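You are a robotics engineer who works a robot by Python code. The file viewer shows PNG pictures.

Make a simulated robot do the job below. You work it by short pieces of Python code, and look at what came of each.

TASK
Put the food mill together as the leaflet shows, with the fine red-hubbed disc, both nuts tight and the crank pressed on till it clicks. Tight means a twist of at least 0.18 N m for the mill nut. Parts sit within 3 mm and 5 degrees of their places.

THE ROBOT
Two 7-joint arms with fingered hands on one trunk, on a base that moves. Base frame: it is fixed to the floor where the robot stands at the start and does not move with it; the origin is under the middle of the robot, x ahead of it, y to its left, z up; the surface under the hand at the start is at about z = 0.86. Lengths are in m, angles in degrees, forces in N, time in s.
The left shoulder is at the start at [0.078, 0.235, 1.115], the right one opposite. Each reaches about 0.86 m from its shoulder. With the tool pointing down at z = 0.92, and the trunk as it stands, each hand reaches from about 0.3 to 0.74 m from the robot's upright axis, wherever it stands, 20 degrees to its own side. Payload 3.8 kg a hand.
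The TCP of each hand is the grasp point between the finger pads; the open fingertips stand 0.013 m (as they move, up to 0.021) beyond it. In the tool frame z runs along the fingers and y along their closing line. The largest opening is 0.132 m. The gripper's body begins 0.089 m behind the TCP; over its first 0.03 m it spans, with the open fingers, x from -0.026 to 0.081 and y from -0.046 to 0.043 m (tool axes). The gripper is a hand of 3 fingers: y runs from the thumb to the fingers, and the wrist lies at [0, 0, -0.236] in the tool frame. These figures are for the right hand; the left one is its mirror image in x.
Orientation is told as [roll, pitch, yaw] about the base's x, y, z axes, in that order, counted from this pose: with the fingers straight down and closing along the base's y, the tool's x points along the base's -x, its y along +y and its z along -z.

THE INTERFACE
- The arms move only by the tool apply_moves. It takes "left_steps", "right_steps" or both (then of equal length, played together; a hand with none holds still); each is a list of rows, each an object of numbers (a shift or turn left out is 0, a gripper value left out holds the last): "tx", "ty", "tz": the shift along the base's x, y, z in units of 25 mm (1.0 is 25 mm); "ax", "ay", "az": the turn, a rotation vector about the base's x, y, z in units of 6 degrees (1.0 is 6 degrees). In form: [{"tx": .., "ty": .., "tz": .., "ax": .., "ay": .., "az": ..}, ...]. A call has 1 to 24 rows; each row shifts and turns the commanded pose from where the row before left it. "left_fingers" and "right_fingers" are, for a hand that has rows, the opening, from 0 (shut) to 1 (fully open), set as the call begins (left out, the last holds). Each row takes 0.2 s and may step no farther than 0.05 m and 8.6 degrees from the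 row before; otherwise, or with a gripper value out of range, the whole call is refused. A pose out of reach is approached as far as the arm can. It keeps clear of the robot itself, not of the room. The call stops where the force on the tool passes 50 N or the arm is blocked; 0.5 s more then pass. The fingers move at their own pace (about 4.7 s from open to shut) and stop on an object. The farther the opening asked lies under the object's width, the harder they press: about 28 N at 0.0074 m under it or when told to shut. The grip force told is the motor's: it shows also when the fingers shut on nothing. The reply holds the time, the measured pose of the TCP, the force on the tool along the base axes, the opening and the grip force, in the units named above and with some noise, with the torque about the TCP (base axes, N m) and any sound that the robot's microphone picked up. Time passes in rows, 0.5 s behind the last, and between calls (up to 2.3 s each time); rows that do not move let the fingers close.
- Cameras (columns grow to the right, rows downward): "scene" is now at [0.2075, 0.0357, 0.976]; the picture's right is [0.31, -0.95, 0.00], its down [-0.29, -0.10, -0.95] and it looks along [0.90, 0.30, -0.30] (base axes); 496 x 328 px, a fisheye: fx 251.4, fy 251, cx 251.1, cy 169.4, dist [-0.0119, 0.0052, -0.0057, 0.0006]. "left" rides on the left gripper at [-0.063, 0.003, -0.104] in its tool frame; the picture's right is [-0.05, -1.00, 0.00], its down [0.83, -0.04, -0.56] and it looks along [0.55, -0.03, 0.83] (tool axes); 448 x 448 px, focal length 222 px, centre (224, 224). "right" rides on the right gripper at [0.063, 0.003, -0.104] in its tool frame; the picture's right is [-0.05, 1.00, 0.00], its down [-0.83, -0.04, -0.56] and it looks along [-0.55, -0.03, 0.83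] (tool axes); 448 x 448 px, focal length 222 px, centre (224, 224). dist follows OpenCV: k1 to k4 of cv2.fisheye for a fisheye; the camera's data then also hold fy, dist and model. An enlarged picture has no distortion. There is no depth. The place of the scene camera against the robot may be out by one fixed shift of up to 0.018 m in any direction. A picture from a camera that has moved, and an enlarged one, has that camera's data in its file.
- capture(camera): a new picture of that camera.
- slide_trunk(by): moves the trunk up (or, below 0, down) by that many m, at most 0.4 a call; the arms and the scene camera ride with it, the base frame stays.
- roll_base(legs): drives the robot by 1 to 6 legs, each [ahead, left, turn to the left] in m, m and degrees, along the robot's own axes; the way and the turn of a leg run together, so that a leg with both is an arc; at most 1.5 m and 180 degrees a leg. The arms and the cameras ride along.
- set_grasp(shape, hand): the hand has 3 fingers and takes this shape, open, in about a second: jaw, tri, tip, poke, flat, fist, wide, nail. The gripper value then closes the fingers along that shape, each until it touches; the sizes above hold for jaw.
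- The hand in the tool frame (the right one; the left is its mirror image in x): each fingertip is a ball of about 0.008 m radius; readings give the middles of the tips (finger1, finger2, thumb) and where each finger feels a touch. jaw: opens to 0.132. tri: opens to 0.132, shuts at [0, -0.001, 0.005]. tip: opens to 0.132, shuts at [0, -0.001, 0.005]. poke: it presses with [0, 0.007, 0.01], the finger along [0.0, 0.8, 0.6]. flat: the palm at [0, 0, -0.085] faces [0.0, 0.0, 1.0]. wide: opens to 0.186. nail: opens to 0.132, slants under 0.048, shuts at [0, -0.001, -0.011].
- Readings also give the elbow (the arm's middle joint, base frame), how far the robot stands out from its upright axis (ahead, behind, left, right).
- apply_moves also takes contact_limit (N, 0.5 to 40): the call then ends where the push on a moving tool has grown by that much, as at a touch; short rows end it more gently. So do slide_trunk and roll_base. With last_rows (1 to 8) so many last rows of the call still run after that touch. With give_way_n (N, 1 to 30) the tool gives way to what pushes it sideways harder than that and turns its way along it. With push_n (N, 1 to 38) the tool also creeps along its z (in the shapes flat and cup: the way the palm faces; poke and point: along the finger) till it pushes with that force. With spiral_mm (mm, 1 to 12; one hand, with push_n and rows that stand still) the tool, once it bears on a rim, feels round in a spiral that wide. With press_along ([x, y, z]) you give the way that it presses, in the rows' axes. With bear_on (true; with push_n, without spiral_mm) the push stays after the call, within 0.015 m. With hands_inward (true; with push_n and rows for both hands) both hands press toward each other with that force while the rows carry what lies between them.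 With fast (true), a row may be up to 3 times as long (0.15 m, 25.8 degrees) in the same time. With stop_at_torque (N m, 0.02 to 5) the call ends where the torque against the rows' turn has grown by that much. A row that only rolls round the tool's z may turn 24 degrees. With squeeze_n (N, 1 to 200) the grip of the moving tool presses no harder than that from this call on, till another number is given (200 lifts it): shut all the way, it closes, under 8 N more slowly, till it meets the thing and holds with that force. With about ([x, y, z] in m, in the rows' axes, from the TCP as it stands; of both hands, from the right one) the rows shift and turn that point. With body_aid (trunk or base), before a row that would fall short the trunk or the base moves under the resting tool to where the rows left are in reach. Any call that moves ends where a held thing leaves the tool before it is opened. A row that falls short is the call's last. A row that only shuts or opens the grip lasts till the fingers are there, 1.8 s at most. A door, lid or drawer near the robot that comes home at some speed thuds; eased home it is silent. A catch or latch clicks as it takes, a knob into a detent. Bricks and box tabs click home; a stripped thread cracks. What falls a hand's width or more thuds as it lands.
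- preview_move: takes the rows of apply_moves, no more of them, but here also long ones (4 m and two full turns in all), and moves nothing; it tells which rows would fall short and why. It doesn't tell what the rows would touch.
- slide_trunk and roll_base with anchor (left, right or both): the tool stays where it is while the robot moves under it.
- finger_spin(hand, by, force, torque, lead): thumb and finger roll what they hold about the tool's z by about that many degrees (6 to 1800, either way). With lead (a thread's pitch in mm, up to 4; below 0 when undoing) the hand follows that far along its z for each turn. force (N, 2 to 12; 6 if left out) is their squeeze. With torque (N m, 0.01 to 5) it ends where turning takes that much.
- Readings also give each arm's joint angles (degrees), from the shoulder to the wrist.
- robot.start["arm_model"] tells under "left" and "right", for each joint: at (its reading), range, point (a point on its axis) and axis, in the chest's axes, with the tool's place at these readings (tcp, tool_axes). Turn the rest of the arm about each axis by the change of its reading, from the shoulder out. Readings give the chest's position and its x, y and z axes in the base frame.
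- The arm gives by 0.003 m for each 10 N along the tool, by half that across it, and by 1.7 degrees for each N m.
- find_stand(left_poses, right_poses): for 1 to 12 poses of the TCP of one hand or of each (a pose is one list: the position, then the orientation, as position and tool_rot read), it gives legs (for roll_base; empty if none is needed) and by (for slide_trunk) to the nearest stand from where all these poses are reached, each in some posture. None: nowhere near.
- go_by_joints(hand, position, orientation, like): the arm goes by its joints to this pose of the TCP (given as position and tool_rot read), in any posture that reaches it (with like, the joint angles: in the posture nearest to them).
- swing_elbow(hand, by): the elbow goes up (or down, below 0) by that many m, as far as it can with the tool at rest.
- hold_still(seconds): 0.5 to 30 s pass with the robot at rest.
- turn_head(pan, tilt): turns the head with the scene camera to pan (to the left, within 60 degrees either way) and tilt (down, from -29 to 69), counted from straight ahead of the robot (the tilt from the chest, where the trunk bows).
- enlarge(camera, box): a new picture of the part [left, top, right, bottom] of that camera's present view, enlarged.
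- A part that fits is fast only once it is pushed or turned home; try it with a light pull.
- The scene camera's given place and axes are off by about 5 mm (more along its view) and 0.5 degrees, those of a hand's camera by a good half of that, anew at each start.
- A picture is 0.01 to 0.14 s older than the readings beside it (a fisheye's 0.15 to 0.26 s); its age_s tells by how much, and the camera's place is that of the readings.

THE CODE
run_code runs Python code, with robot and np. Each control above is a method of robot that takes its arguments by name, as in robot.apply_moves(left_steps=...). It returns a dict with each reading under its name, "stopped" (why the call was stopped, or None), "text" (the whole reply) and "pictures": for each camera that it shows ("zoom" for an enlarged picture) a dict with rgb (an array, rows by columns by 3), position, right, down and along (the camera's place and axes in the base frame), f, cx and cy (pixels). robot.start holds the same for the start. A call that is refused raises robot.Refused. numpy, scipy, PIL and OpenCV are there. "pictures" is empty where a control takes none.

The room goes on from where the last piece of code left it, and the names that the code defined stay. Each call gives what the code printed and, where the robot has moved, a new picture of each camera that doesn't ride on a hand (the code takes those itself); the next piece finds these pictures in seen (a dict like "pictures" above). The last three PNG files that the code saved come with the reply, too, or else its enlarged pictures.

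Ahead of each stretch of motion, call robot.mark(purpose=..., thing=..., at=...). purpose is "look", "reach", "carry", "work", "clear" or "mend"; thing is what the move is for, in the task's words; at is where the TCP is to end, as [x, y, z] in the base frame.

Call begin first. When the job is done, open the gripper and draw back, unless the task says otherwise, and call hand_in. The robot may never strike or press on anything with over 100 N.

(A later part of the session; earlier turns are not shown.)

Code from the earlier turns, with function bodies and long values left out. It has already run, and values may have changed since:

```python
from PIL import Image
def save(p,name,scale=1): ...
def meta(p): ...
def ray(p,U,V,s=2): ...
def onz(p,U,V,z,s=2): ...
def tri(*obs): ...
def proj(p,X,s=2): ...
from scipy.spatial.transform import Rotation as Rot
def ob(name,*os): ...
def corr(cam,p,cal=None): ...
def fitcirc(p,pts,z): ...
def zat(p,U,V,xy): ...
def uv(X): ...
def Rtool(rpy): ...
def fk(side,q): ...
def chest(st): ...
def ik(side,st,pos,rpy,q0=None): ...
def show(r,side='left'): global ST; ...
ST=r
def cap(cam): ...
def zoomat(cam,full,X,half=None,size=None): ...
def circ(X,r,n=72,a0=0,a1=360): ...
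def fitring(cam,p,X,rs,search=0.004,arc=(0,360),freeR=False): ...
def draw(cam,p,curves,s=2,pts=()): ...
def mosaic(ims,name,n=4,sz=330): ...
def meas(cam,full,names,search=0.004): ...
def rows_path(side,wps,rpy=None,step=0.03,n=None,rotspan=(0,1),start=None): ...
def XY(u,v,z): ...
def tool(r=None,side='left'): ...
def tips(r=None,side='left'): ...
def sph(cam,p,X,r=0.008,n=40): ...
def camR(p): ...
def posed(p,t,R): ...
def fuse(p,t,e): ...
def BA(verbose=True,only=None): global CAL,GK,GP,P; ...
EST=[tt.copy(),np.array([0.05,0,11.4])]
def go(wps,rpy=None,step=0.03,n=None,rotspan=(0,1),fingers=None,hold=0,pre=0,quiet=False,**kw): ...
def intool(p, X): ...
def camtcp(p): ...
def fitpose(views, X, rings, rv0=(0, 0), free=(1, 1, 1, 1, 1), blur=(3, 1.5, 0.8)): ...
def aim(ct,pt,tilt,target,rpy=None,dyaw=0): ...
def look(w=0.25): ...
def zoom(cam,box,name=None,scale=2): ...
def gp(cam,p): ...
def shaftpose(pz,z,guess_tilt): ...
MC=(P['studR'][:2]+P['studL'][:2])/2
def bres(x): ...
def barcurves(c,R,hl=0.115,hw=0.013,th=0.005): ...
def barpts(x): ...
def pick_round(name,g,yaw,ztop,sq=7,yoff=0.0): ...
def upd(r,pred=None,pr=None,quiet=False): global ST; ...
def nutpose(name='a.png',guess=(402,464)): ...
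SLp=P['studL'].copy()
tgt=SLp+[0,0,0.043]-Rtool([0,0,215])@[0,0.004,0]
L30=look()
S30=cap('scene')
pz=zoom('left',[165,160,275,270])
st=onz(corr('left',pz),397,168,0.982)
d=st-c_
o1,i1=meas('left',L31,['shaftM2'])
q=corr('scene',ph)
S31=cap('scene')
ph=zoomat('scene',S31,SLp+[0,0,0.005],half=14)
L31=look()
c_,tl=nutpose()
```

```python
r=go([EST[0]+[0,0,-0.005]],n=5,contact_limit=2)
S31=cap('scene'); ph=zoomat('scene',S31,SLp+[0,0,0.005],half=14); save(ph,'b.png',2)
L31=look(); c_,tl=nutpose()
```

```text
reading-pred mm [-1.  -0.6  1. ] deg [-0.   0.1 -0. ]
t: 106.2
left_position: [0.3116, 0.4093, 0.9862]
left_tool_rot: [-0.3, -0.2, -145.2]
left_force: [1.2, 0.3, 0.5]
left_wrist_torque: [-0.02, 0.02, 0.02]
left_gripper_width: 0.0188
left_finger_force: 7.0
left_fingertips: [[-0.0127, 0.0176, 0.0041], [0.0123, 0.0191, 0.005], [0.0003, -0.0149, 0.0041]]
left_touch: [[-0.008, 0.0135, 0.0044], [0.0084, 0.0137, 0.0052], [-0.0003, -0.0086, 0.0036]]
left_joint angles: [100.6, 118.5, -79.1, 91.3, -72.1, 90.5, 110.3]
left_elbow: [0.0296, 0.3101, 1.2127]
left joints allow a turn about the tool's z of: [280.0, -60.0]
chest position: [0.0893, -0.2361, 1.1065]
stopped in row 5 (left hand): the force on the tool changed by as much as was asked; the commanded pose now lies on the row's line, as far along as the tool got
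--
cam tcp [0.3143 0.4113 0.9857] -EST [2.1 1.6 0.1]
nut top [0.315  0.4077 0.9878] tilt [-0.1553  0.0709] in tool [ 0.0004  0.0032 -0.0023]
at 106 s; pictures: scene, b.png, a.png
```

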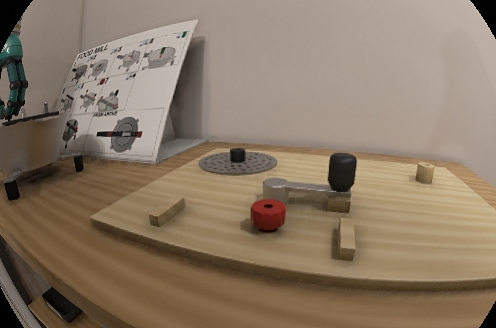

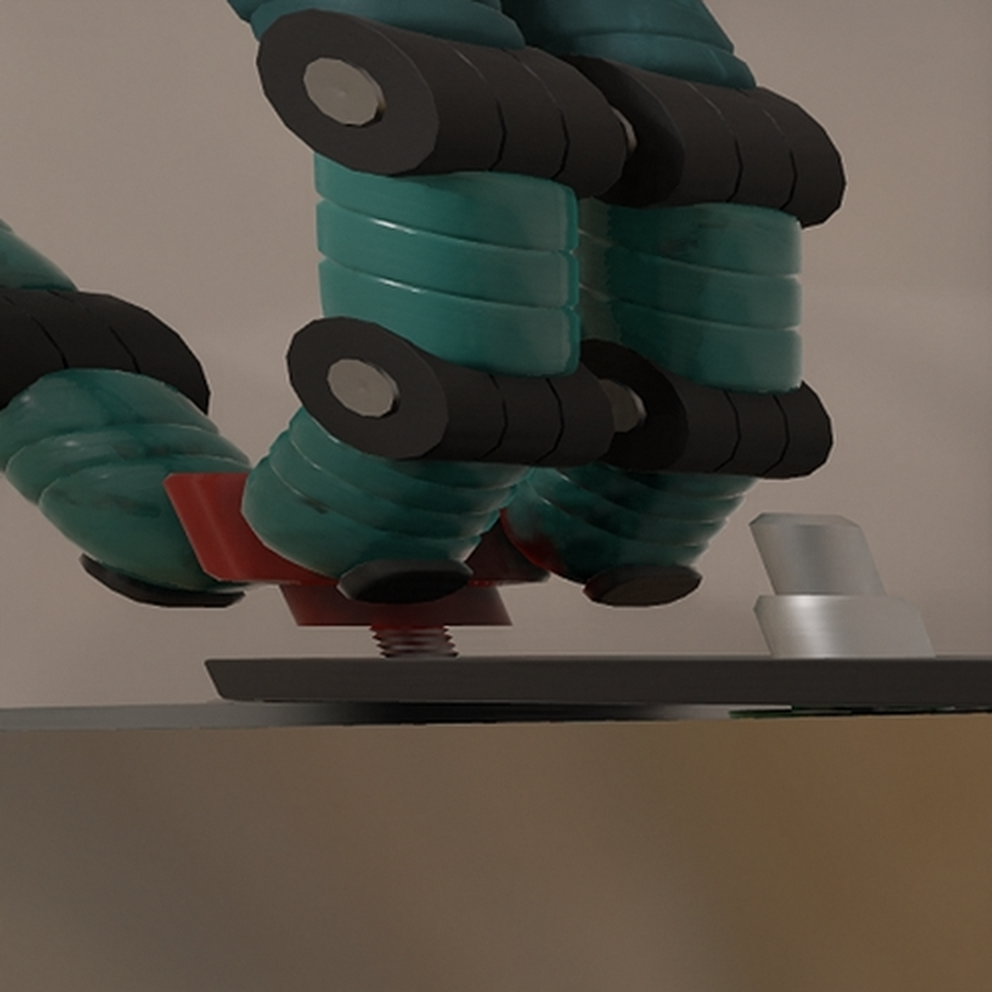

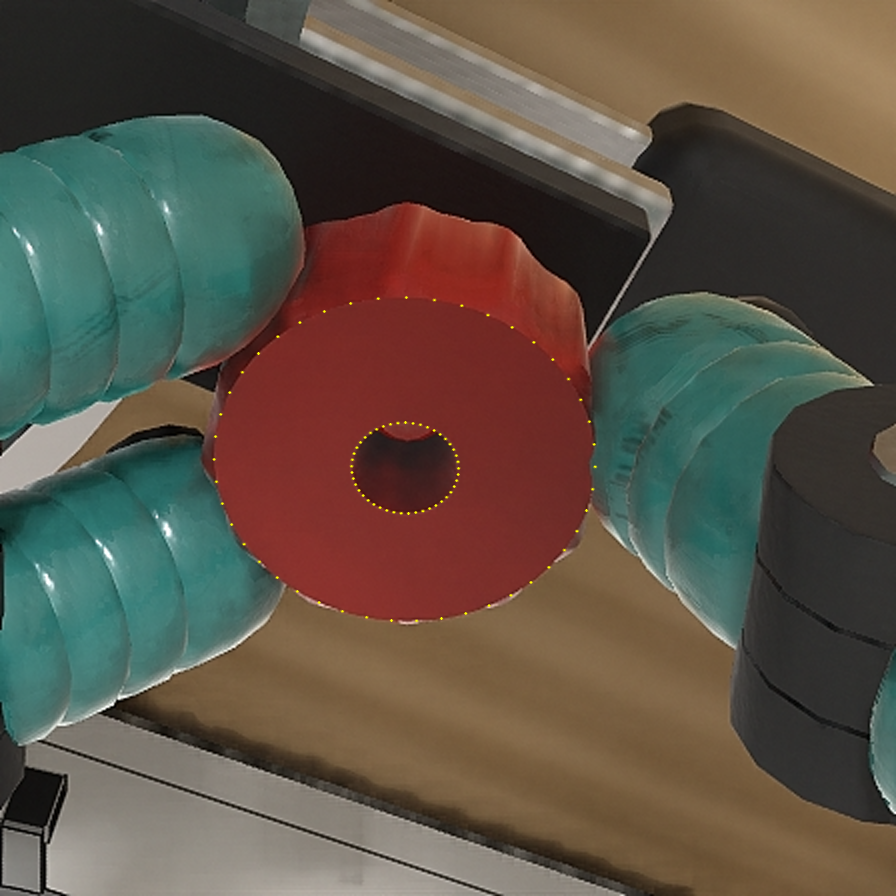

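```python
robot.mark(purpose='work',thing='first nut',at=(EST[0]-[0,0,0.004]).tolist())
def turn(deg,off=(0,0,0),n=None,dz=0,quiet=False,**kw):
    n=n or int(np.ceil(abs(deg)/23)); ab=Rtool(EST[1])@np.array(off,float)
    rows=[{'az':deg/n/6,'tz':dz/n/0.025} for _ in range(n)]
    if np.linalg.norm(ab)>0: kw['about']=[float(v) for v in ab]
    r=robot.apply_moves(left_steps=rows,**kw)
    done=deg
    if r['stopped']:
        done=(r['left_tool_rot'][2]-EST[1][2]); done=(done+5)%360-5 if deg>0 else -((-done+5)%360-5)
    Rz=Rot.from_euler('z',done,degrees=True); print('turned',round(done,1))
    upd(r,EST[0]+ab-Rz.apply(ab)+[0,0,dz*done/deg],EST[1]+[0,0,done],quiet); return r
try:
    r=turn(-270,(0.0004,0.0032,0),push_n=2,stop_at_torque=0.2)
except robot.Refused as e: print('REFUSED',e)
S31=cap('scene'); ph=zoomat('scene',S31,SLp+[0,0,0.005],half=14); save(ph,'b.png',2)
L31=look(); c_,tl=nutpose()
```

```text
turned -270
reading-pred mm [-1.3 -0.8 -1. ] deg [0.3 0.1 0.3]
t: 109.4
left_position: [0.3112, 0.4047, 0.9846]
left_tool_rot: [0.0, -0.1, -54.9]
left_force: [2.1, -0.5, 0.9]
left_wrist_torque: [0.0, -0.01, 0.0]
left_gripper_width: 0.0192
left_finger_force: 7.0
left_fingertips: [[-0.0127, 0.0176, 0.0041], [0.0123, 0.0191, 0.005], [0.0003, -0.0149, 0.0041]]
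left_touch: [[-0.0081, 0.014, 0.0058], [0.0096, 0.014, 0.0047], [0.0013, -0.0092, 0.0039]]
left_joint angles: [92.1, 119.4, -72.2, 92.4, -70.0, 88.6, -159.3]
left_elbow: [0.0301, 0.3064, 1.2175]
left joints allow a turn about the tool's z of: [10.0, -330.0]
chest position: [0.0894, -0.2361, 1.1065]
--
cam tcp [0.312  0.4048 0.9855] -EST [-0.  -0.4  0.3]
nut top [0.3148 0.4072 0.9878] tilt [-0.1304 -0.0258] in tool [ 0.0002  0.0034 -0.0025]
at 109 s; pictures: scene, b.png, a.png
```

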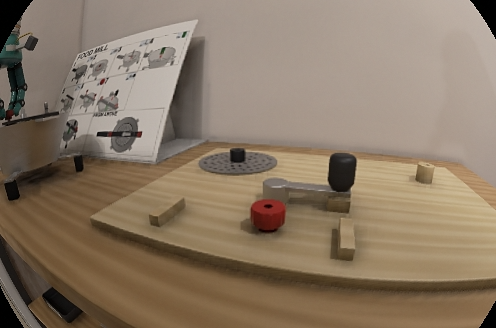

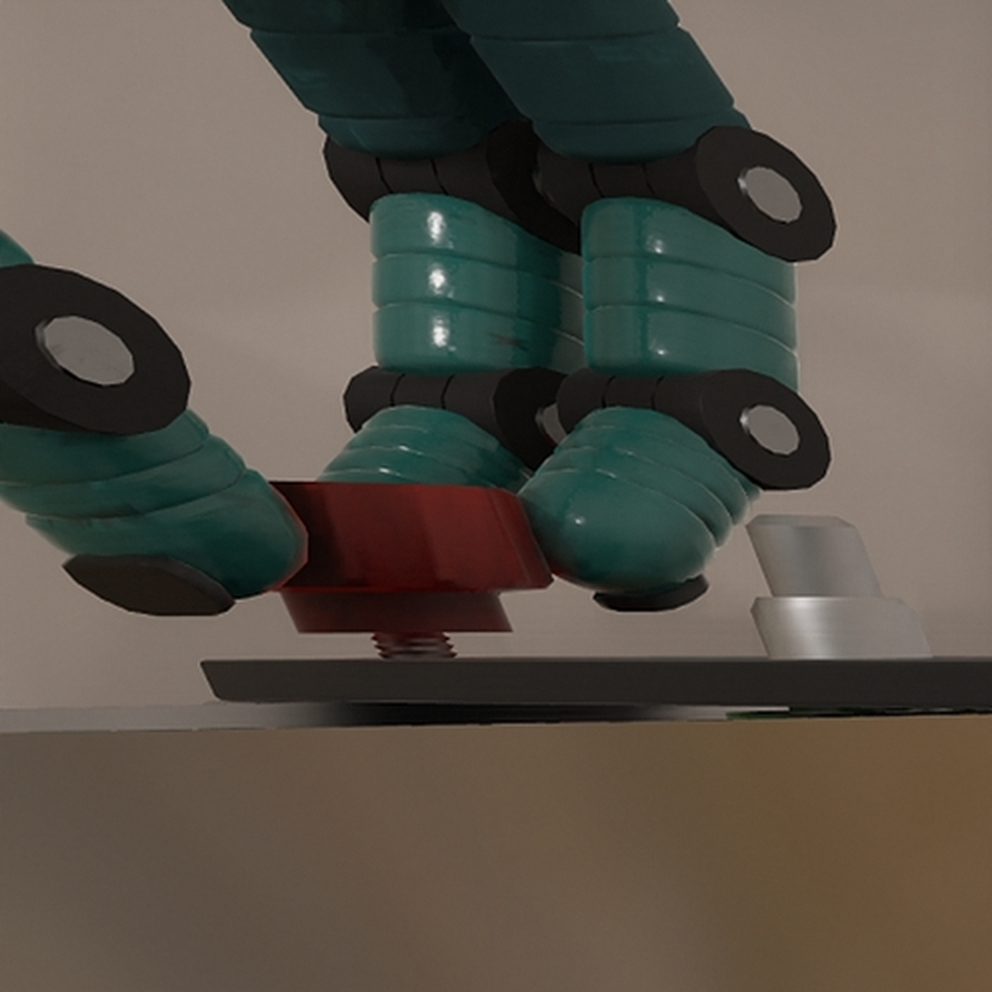

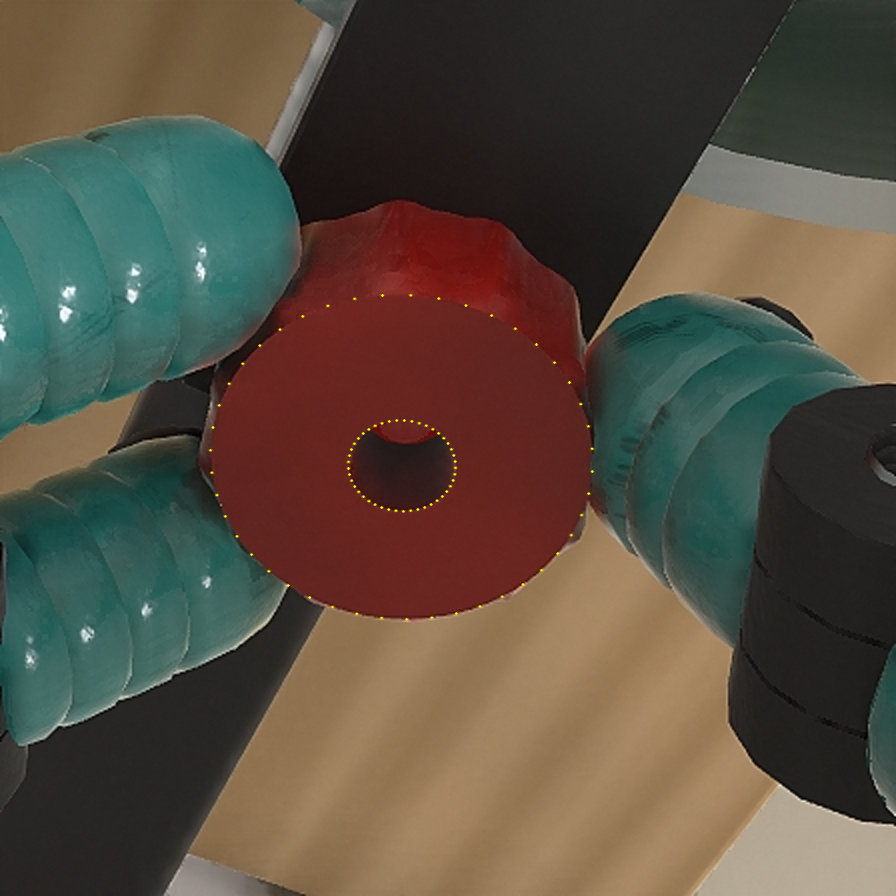

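```python
def turn(deg,off=(0,0,0),n=None,dz=0,pre=0,quiet=False,**kw):
    n=n or int(np.ceil(abs(deg)/23.5)); ab=Rtool(EST[1])@np.array(off,float)
    rows=[{}]*pre+[{'az':deg/n/6,'tz':dz/n/0.025} for _ in range(n)]
    if np.linalg.norm(ab)>0: kw['about']=[float(v) for v in ab]
    r=robot.apply_moves(left_steps=rows,**kw)
    done=deg
    if r['stopped']:
        done=(r['left_tool_rot'][2]-EST[1][2]); done=(done+5)%360-5 if deg>0 else -((-done+5)%360-5)
    Rz=Rot.from_euler('z',done,degrees=True); print('turned',round(done,1),'F',r['left_force'],'T',r['left_wrist_torque'],'w',r['left_gripper_width'],'grip',r['left_finger_force'],'j7',r['left_joint angles'][6],'t',r['t'])
    upd(r,EST[0]+ab-Rz.apply(ab)+[0,0,dz*done/deg],EST[1]+[0,0,done],quiet); return r
OFF=(0.0002,0.0032,0)
def stroke(deg=325,sq=12,tq=0.12):
    r=turn(deg,OFF,pre=2,left_fingers=0.25,quiet=True)
    if r['stopped']: return r
    return turn(-deg,OFF,pre=3,dz=-0.001,left_fingers=0.0,squeeze_n=sq,stop_at_torque=tq)
r=stroke()
S31=cap('scene'); ph=zoomat('scene',S31,SLp+[0,0,0.005],half=14); save(ph,'b.png',2)
L31=look(); c_,tl=nutpose()
```

```text
turned 325 F [0.1, -0.5, -0.1] T [-0.02, 0.01, 0.0] w 0.0339 grip 0.1 j7 164.8 t 113.9
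reading-pred mm [-1.1 -0.6 -1.7] deg [-0.1  0.   0.2]
turned -325 F [1.5, 0.0, 0.2] T [0.03, -0.02, 0.02] w 0.0199 grip 12.3 j7 -159.3 t 118.6
reading-pred mm [ 0.5 -1.4 -0.1] deg [ 0.2  0.1 -0.1]
t: 118.6
left_position: [0.3122, 0.4035, 0.9836]
left_tool_rot: [0.0, 0.0, -55.0]
left_force: [1.5, 0.0, 0.2]
left_wrist_torque: [0.03, -0.02, 0.02]
left_gripper_width: 0.0199
left_finger_force: 12.3
left_fingertips: [[-0.0128, 0.0177, 0.0043], [0.0114, 0.0185, 0.0043], [-0.0002, -0.016, 0.003]]
left_touch: [[-0.0067, 0.0141, 0.0041], [0.0076, 0.0142, 0.0053], [0.0002, -0.0096, 0.0025]]
left_joint angles: [92.8, 119.2, -73.1, 92.5, -70.3, 88.5, -159.3]
left_elbow: [0.0298, 0.3092, 1.2164]
left joints allow a turn about the tool's z of: [10.0, -330.0]
chest position: [0.0893, -0.2362, 1.1066]
--
cam tcp [0.3117 0.4067 0.984 ] -EST [-0.1  2.3  0.3]
nut top [0.3145 0.4069 0.987 ] tilt [0.0329 0.0448] in tool [ 0.      0.0033 -0.0032]
at 119 s; pictures: scene, b.png, a.png
```

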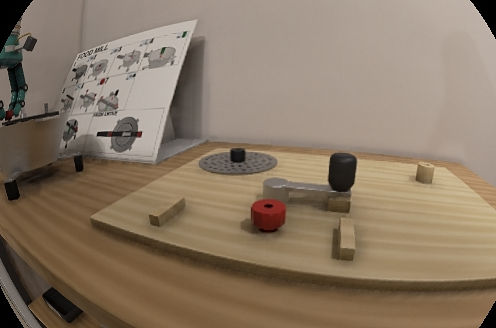

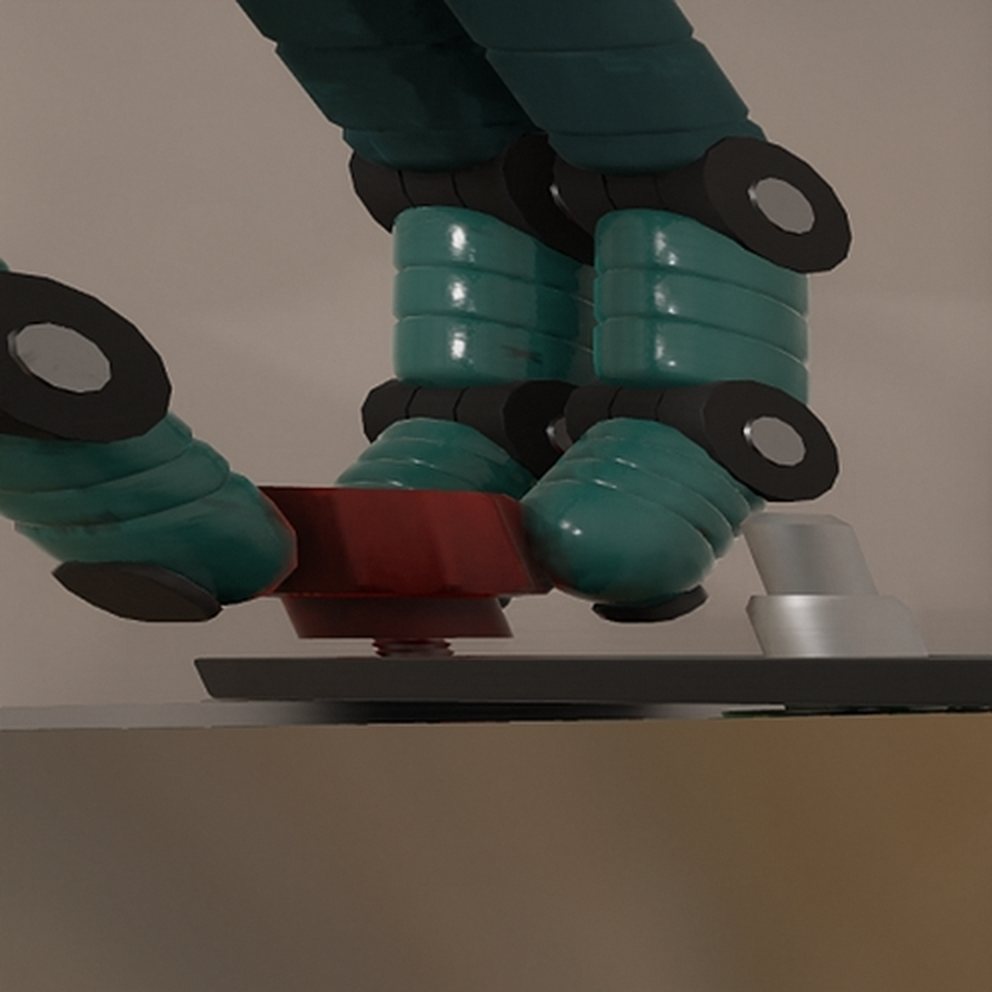

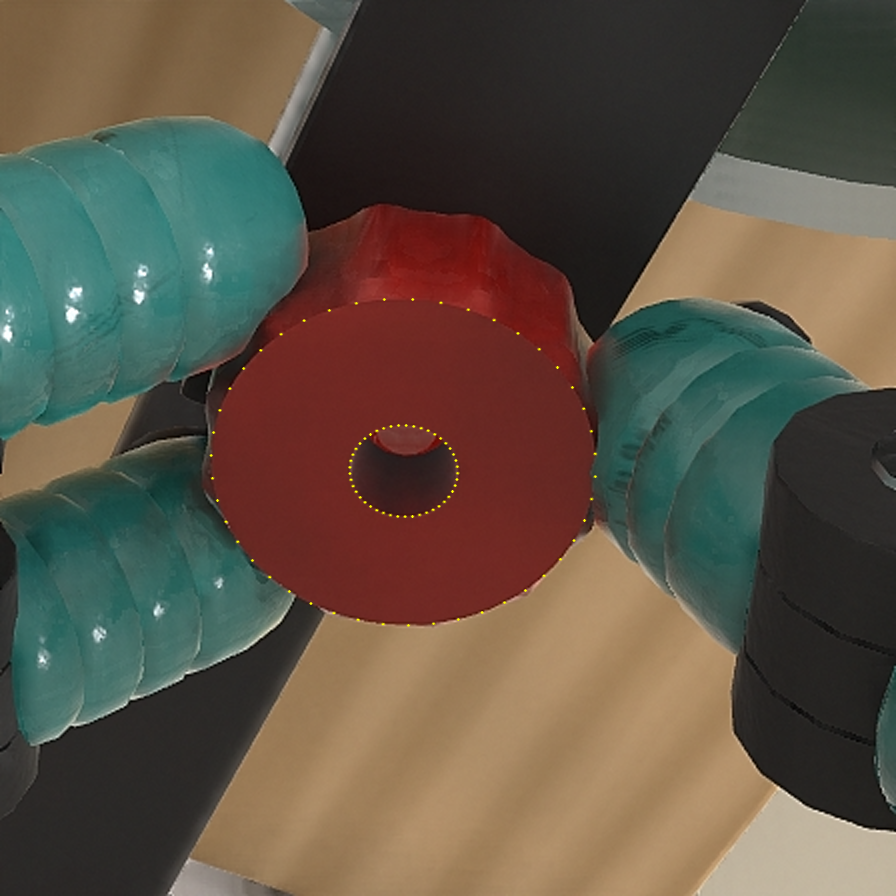

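```python
def stroke(deg=325,sq=12,tq=0.12):
    r=turn(deg,OFF,pre=2,left_fingers=0.25,quiet=2)
    if r['stopped']: return r
    return turn(-deg,OFF,pre=3,dz=-0.0008*deg/325,left_fingers=0.0,squeeze_n=sq,stop_at_torque=tq,quiet=True)
ims=[]
for k in range(2):
    r=stroke()
    S31=cap('scene'); ph=zoomat('scene',S31,SLp+[0,0,0.005],half=14); ims.append(np.asarray(ph['rgb']))
    if r['stopped']: break
mosaic(ims,'b.png',sz=800)
L31=look(); c_,tl=nutpose()
```

```text
turned 325 F [-0.2, 0.3, 1.0] T [0.01, 0.02, 0.0] w 0.033 grip 0.1 j7 164.2 t 123.1
turned -325 F [0.3, 3.0, 0.7] T [0.07, 0.02, 0.03] w 0.0193 grip 12.4 j7 -159.5 t 127.7
reading-pred mm [-0.3 -0.  -2.3] deg [ 0.1  0.1 -0. ]
turned 325 F [-0.4, -0.6, 1.0] T [0.05, -0.02, 0.02] w 0.0337 grip 0.0 j7 164.7 t 132.2
turned -325 F [0.7, 1.8, -1.2] T [0.01, 0.01, 0.03] w 0.0179 grip 11.8 j7 -159.5 t 136.9
reading-pred mm [-0.5 -0.4 -0.5] deg [-0.1  0.1 -0.4]
cam tcp [0.3115 0.406  0.9807] -EST [ 0.3  1.2 -0.1]
nut top [0.3136 0.4061 0.9854] tilt [-0.063  -0.1511] in tool [-0.0005  0.0025 -0.0047]
at 137 s; pictures: scene, b.png, a.png
```

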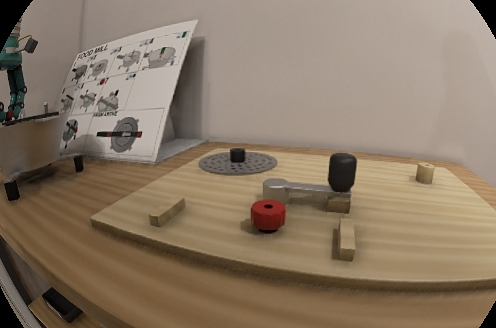

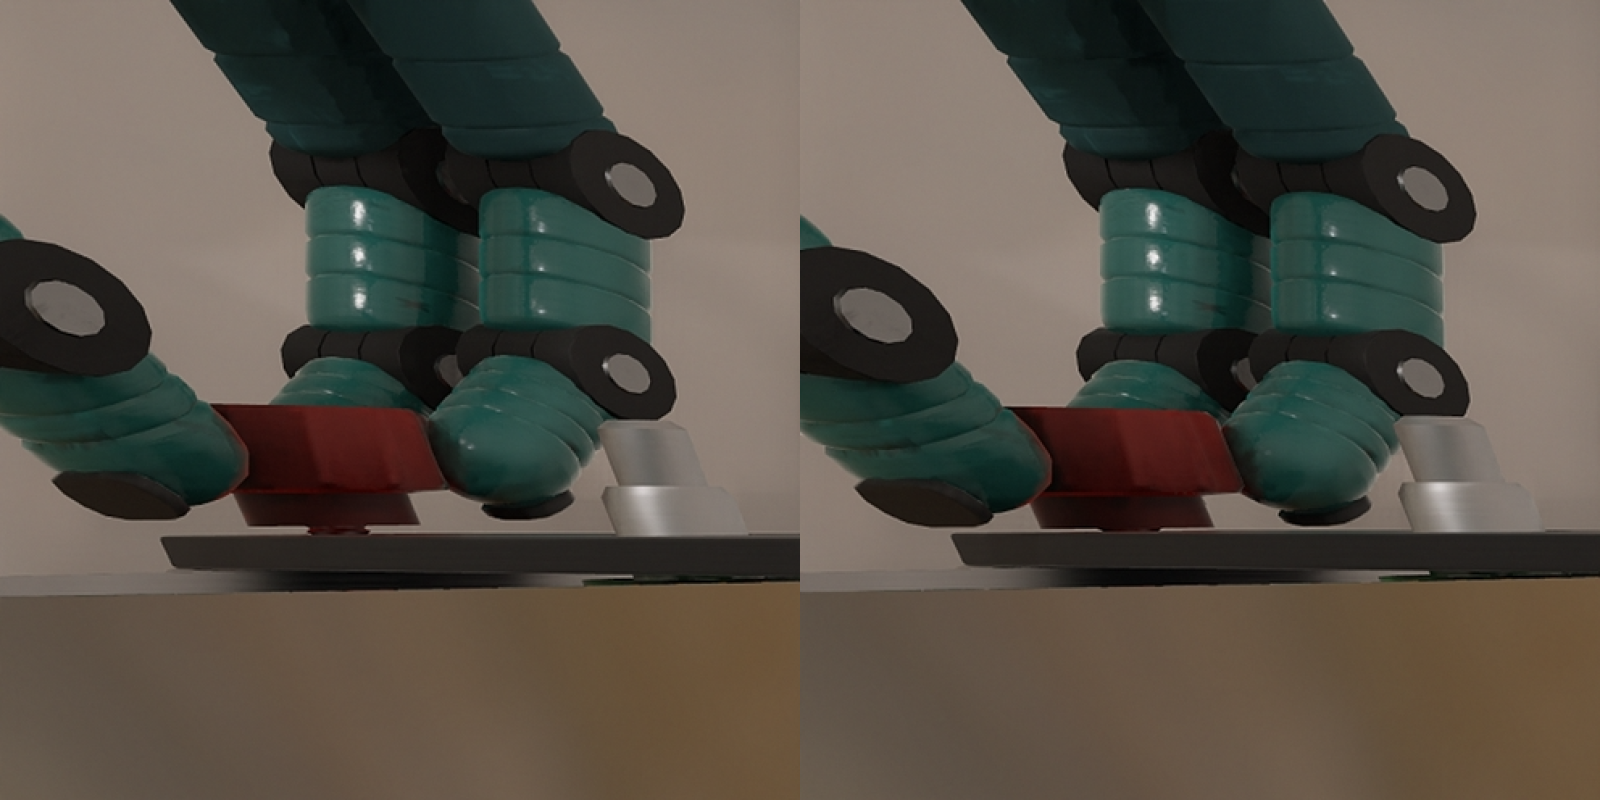

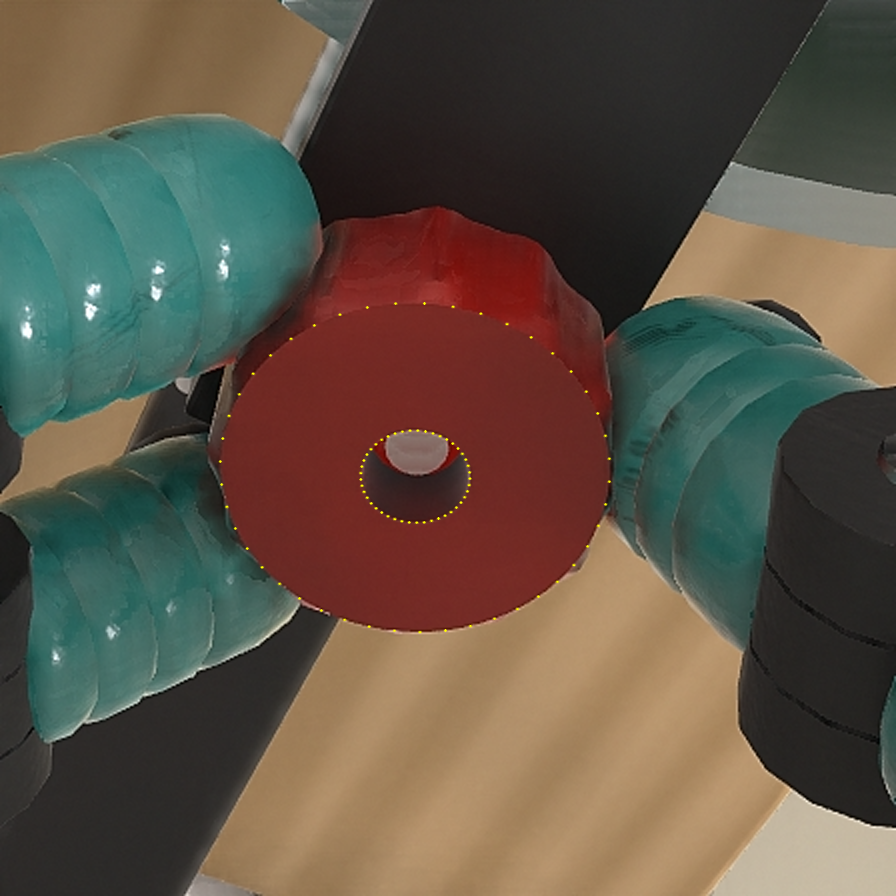

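```python
OFF=(-0.0003,0.0026,0)
r=turn(280,OFF,pre=2,dz=0.0018,left_fingers=0.25,quiet=2)
def tighten(fast,slow,tq=0.2,sq=24,pre=3,rate=7):
    ab=Rtool(EST[1])@np.array(OFF,float); nf=int(np.ceil(fast/23)) if fast else 0; ns=int(np.ceil(slow/rate))
    rows=[{}]*pre+[{'az':-fast/max(nf,1)/6}]*nf+[{'az':-slow/ns/6}]*ns
    r=robot.apply_moves(left_steps=rows,about=[float(v) for v in ab],left_fingers=0.0,squeeze_n=sq,stop_at_torque=tq)
    done=-((EST[1][2]-r['left_tool_rot'][2]+5)%360-5); print('turned',round(done,1))
    upd(r,EST[0]+ab-Rot.from_euler('z',done,degrees=True).apply(ab),EST[1]+[0,0,done]); return r
r=tighten(115,105)
S31=cap('scene'); ph=zoomat('scene',S31,SLp+[0,0,0.005],half=14); save(ph,'b.png',2)
L31=look(); c_,tl=nutpose()
```

```text
turned 280 F [0.0, -0.1, -0.1] T [-0.03, -0.04, 0.02] w 0.0331 grip 0.1 j7 119.7 t 141.0
turned -219.9
reading-pred mm [ 0.6 -0.3 -0.7] deg [0.1 0.3 0. ]
t: 147.4
left_position: [0.3141, 0.4032, 0.9818]
left_tool_rot: [-0.1, 0.2, 5.1]
left_force: [-0.7, 0.7, -0.3]
left_wrist_torque: [-0.01, -0.01, 0.02]
left_gripper_width: 0.0177
left_finger_force: 23.6
left_fingertips: [[-0.0119, 0.0165, 0.0049], [0.0117, 0.0151, 0.0048], [0.0002, -0.0171, 0.0029]]
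left_touch: [[-0.0078, 0.0121, 0.0049], [0.0078, 0.0108, 0.0054], [-0.0013, -0.0101, 0.0036]]
left_joint angles: [87.7, 119.1, -68.9, 92.4, -69.3, 87.6, -99.2]
left_elbow: [0.0347, 0.3052, 1.2187]
left joints allow a turn about the tool's z of: [70.0, -270.0]
chest position: [0.0898, -0.2361, 1.1062]
--
cam tcp [0.3133 0.4035 0.9814] -EST [-0.4  0.1 -0.8]
nut top [0.3146 0.4051 0.986 ] tilt [ 0.0946 -0.1573] in tool [-0.0012  0.0016 -0.004 ]
at 147 s; pictures: scene, b.png, a.png
```

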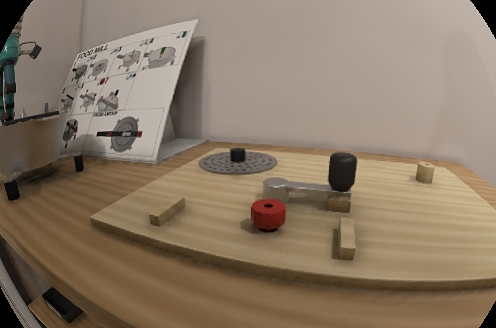

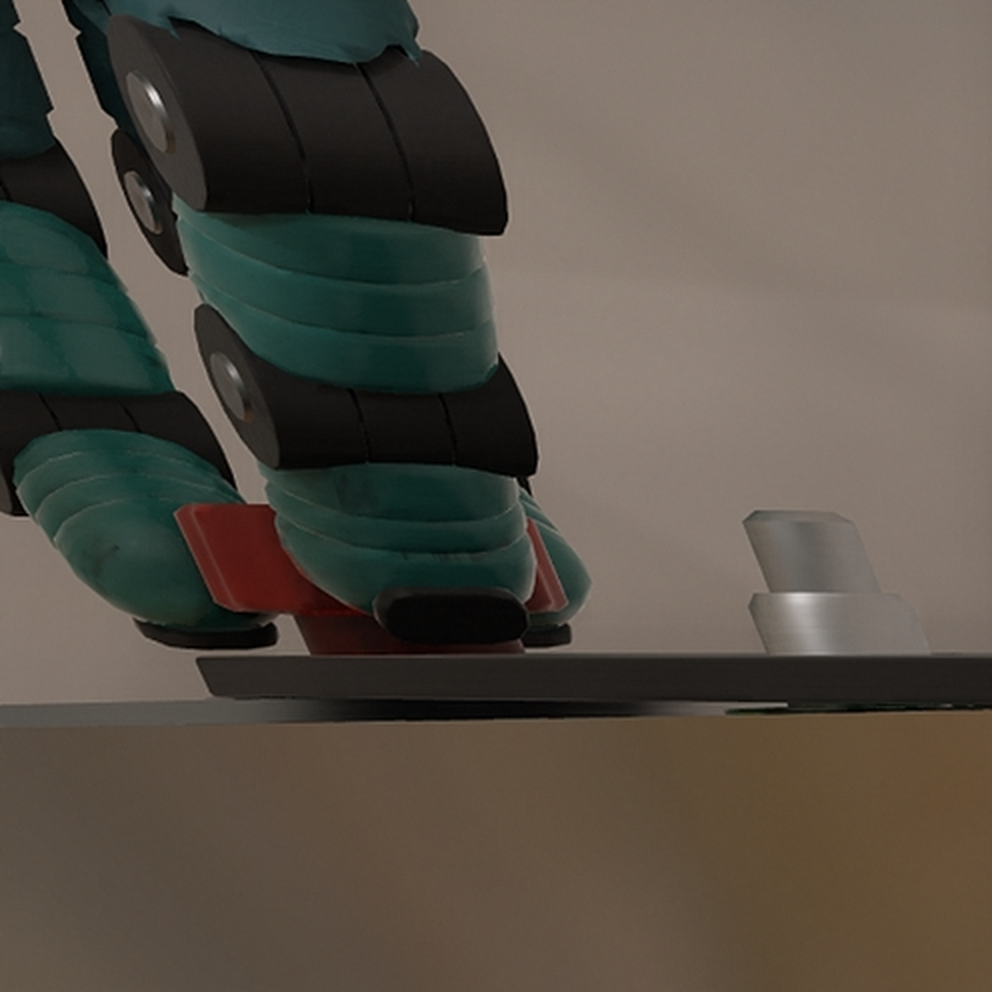

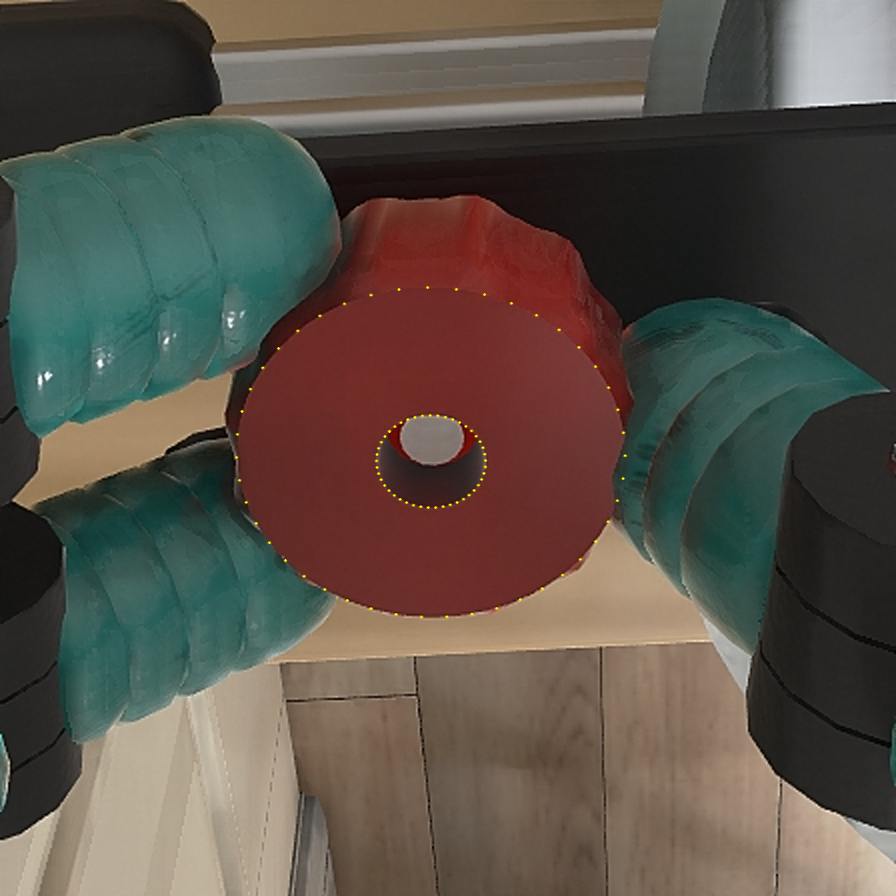

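```python
OFF=(-0.001,0.0017,0)
r=tighten(0,65,pre=0)
L31=look(); c_,tl=nutpose(guess=(430,460)); save(L31,'l.png',2)
```

```text
turned -64.9
reading-pred mm [ 0.9  0.4 -0.2] deg [ 0.1 -0.3  0. ]
t: 150.3
left_position: [0.3134, 0.4056, 0.9818]
left_tool_rot: [0.0, -0.2, -59.8]
left_force: [0.9, 0.2, 1.2]
left_wrist_torque: [0.04, -0.01, 0.2]
left_gripper_width: 0.0173
left_finger_force: 24.2
left_fingertips: [[-0.0126, 0.0165, 0.0051], [0.0124, 0.0132, 0.0055], [0.0005, -0.0159, 0.0035]]
left_touch: [[-0.0087, 0.0129, 0.005], [0.007, 0.0109, 0.0055], [-0.0002, -0.0116, 0.0035]]
left_joint angles: [93.6, 119.0, -74.1, 92.2, -70.3, 88.2, -164.2]
left_elbow: [0.0277, 0.307, 1.2147]
left joints allow a turn about the tool's z of: [0.0, -330.0]
chest position: [0.0898, -0.2362, 1.1064]
--
cam tcp [0.3119 0.4085 0.9815] -EST [-0.9  3.2 -0.5]
nut top [0.3157 0.4044 0.9857] tilt [-0.1039 -0.2786] in tool [-0.0032  0.0018 -0.0039]
at 150 s; pictures: scene, a.png, l.png
```

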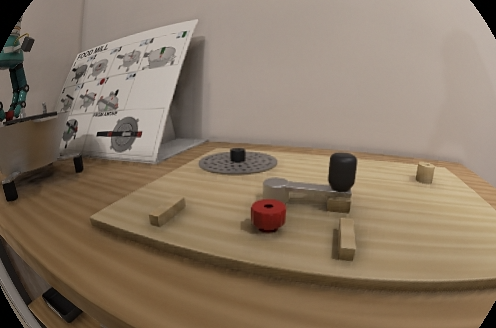

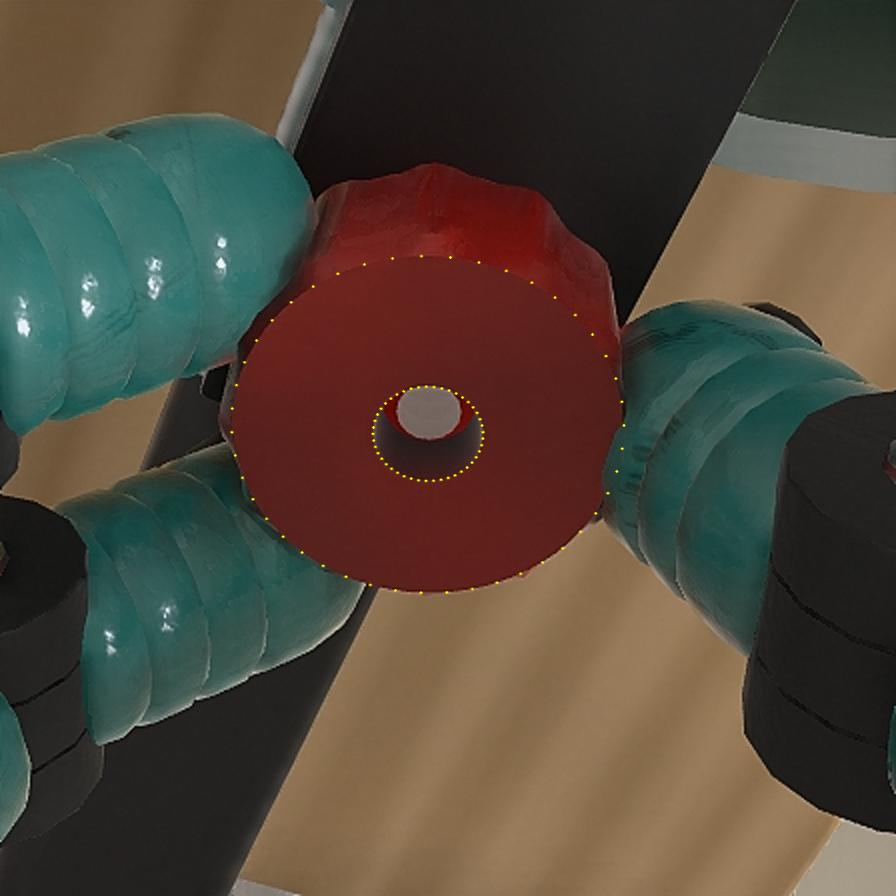

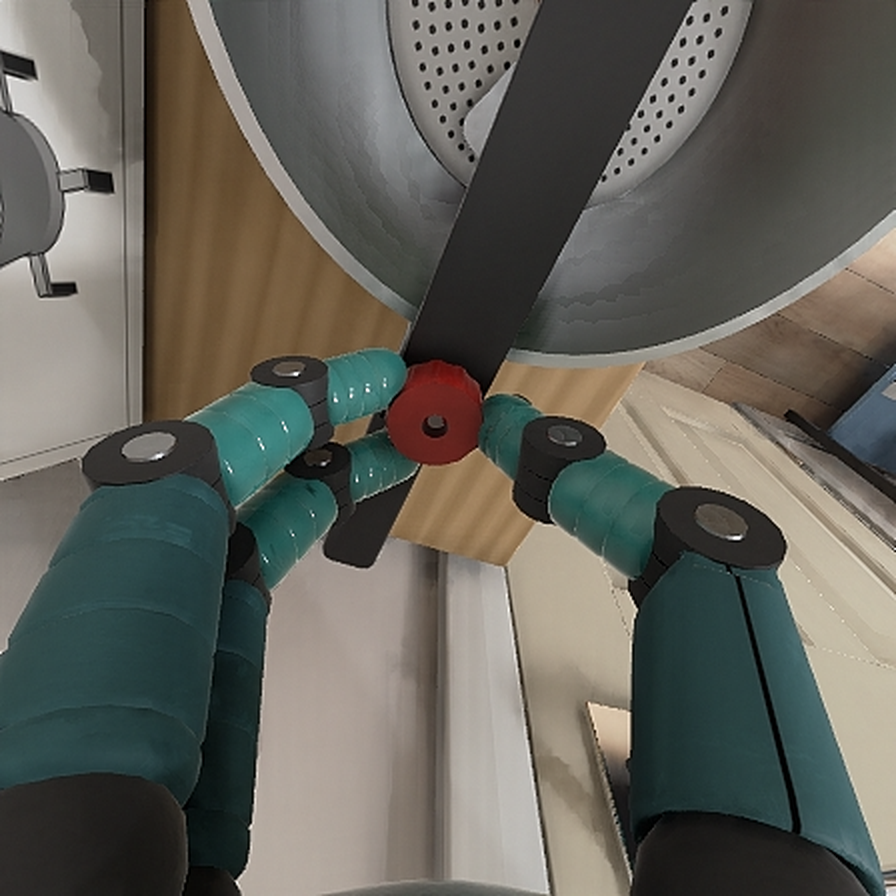

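```python
q=corr('left',L31); a_,b_,c2,d2=[onz(q,U,V,0.9667) for U,V in [(540,0),(408,350),(690,0),(494,380)]]
print('edge yaw',np.degrees(np.arctan2((b_-a_)[1],(b_-a_)[0])),np.degrees(np.arctan2((d2-c2)[1],(d2-c2)[0])))
cc=robot.capture(camera='scene'); print(cc.keys(),cc['text'])
S31=cc['pictures']['scene']; ph=zoomat('scene',S31,[*MC,0.93],half=50); save(ph,'b.png',2)
```

```text
edge yaw 100.80048812780463 100.49075511190323
dict_keys(['stopped', 'text', 'taken', 'pictures']) taken
at 150 s; pictures: b.png
```

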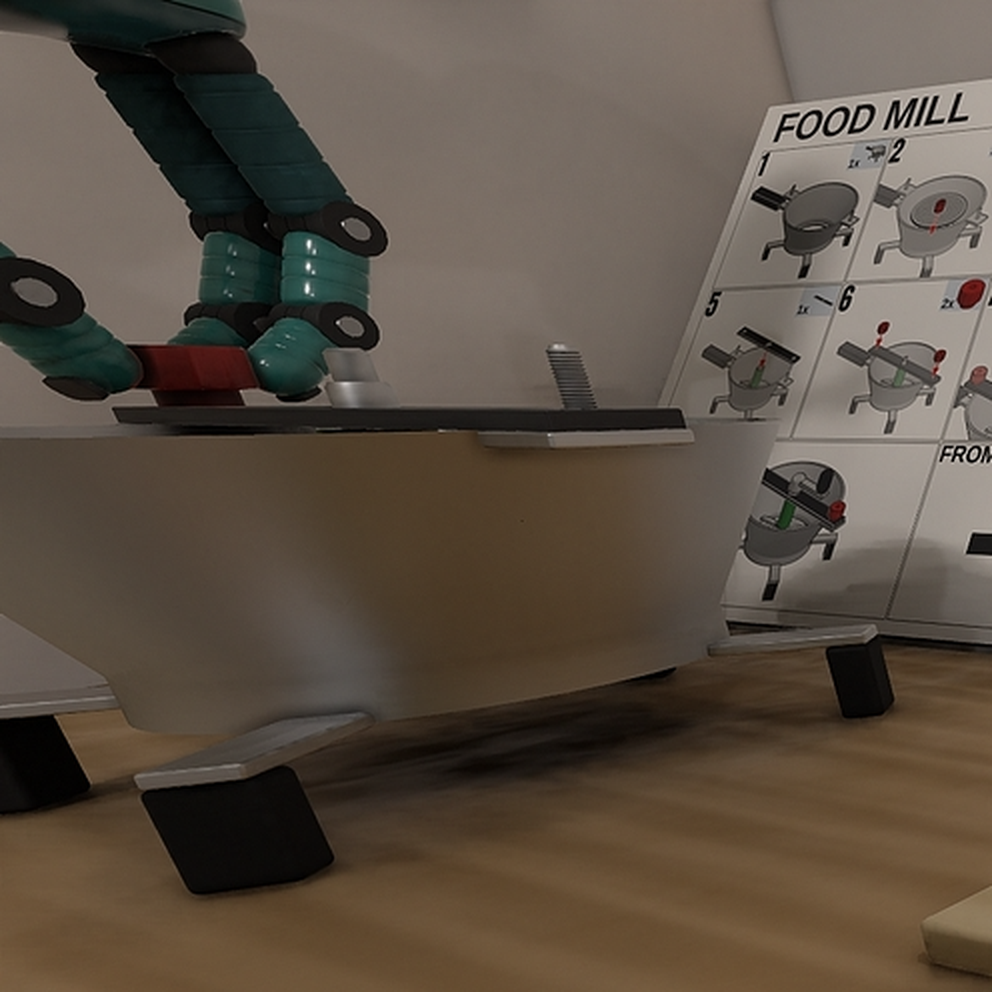

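```python
nc=c_.copy(); OFF=(0.0,0.002,0)
t_=nc-Rtool([0,0,11])@[0.0005,0.002,0]; t_[2]=EST[0][2]+0.0006
r=go([t_],[0,0,11],n=11,pre=2,fingers=0.25,quiet=True)
L31=look(); c_,tl=nutpose('c.png',guess=(425,470))
r=tighten(0,45,tq=0.27,sq=27,pre=5,rate=5)
L31=look(); c_,tl=nutpose(guess=(425,455)); save(L31,'l.png',2)
```

```text
reading-pred mm [-1.1 -1.1 -1. ] deg [-0.1 -0.2 -0.3]
cam tcp [0.3154 0.4008 0.983 ] -EST [-0.8 -1.4  0.9]
nut top [0.3164 0.4053 0.9847] tilt [ 0.1627 -0.1159] in tool [-0.001   0.0034 -0.0024]
turned -33.0
reading-pred mm [ 1.  -0.4 -0.9] deg [ 0.4  0.  -0. ]
t: 159.7
left_position: [0.3159, 0.4015, 0.9814]
left_tool_rot: [0.3, -0.1, -22.2]
left_force: [0.7, -1.2, 0.0]
left_wrist_torque: [-0.03, -0.07, 0.09]
left_gripper_width: 0.0162
left_finger_force: 27.0
left_fingertips: [[-0.0118, 0.018, 0.0049], [0.0125, 0.0132, 0.005], [-0.0002, -0.0148, 0.0029]]
left_touch: [[-0.0086, 0.0146, 0.0052], [0.0065, 0.0109, 0.0047], [0.0004, -0.0094, 0.0035]]
left_joint angles: [92.8, 118.9, -73.1, 93.1, -70.5, 88.0, -125.4]
left_elbow: [0.0324, 0.3037, 1.2172]
left joints allow a turn about the tool's z of: [40.0, -300.0]
chest position: [0.089, -0.2362, 1.105]
stopped in row 14 (left hand): the torque grew by the amount asked; the commanded pose is now the measured one
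--
cam tcp [0.314  0.4023 0.9811] -EST [-1.2  0.5 -0.9]
nut top [0.319  0.4032 0.9844] tilt [-0.0198 -0.3786] in tool [-0.0033  0.0028 -0.0027]
at 160 s; pictures: scene, c.png, a.png, l.png
```

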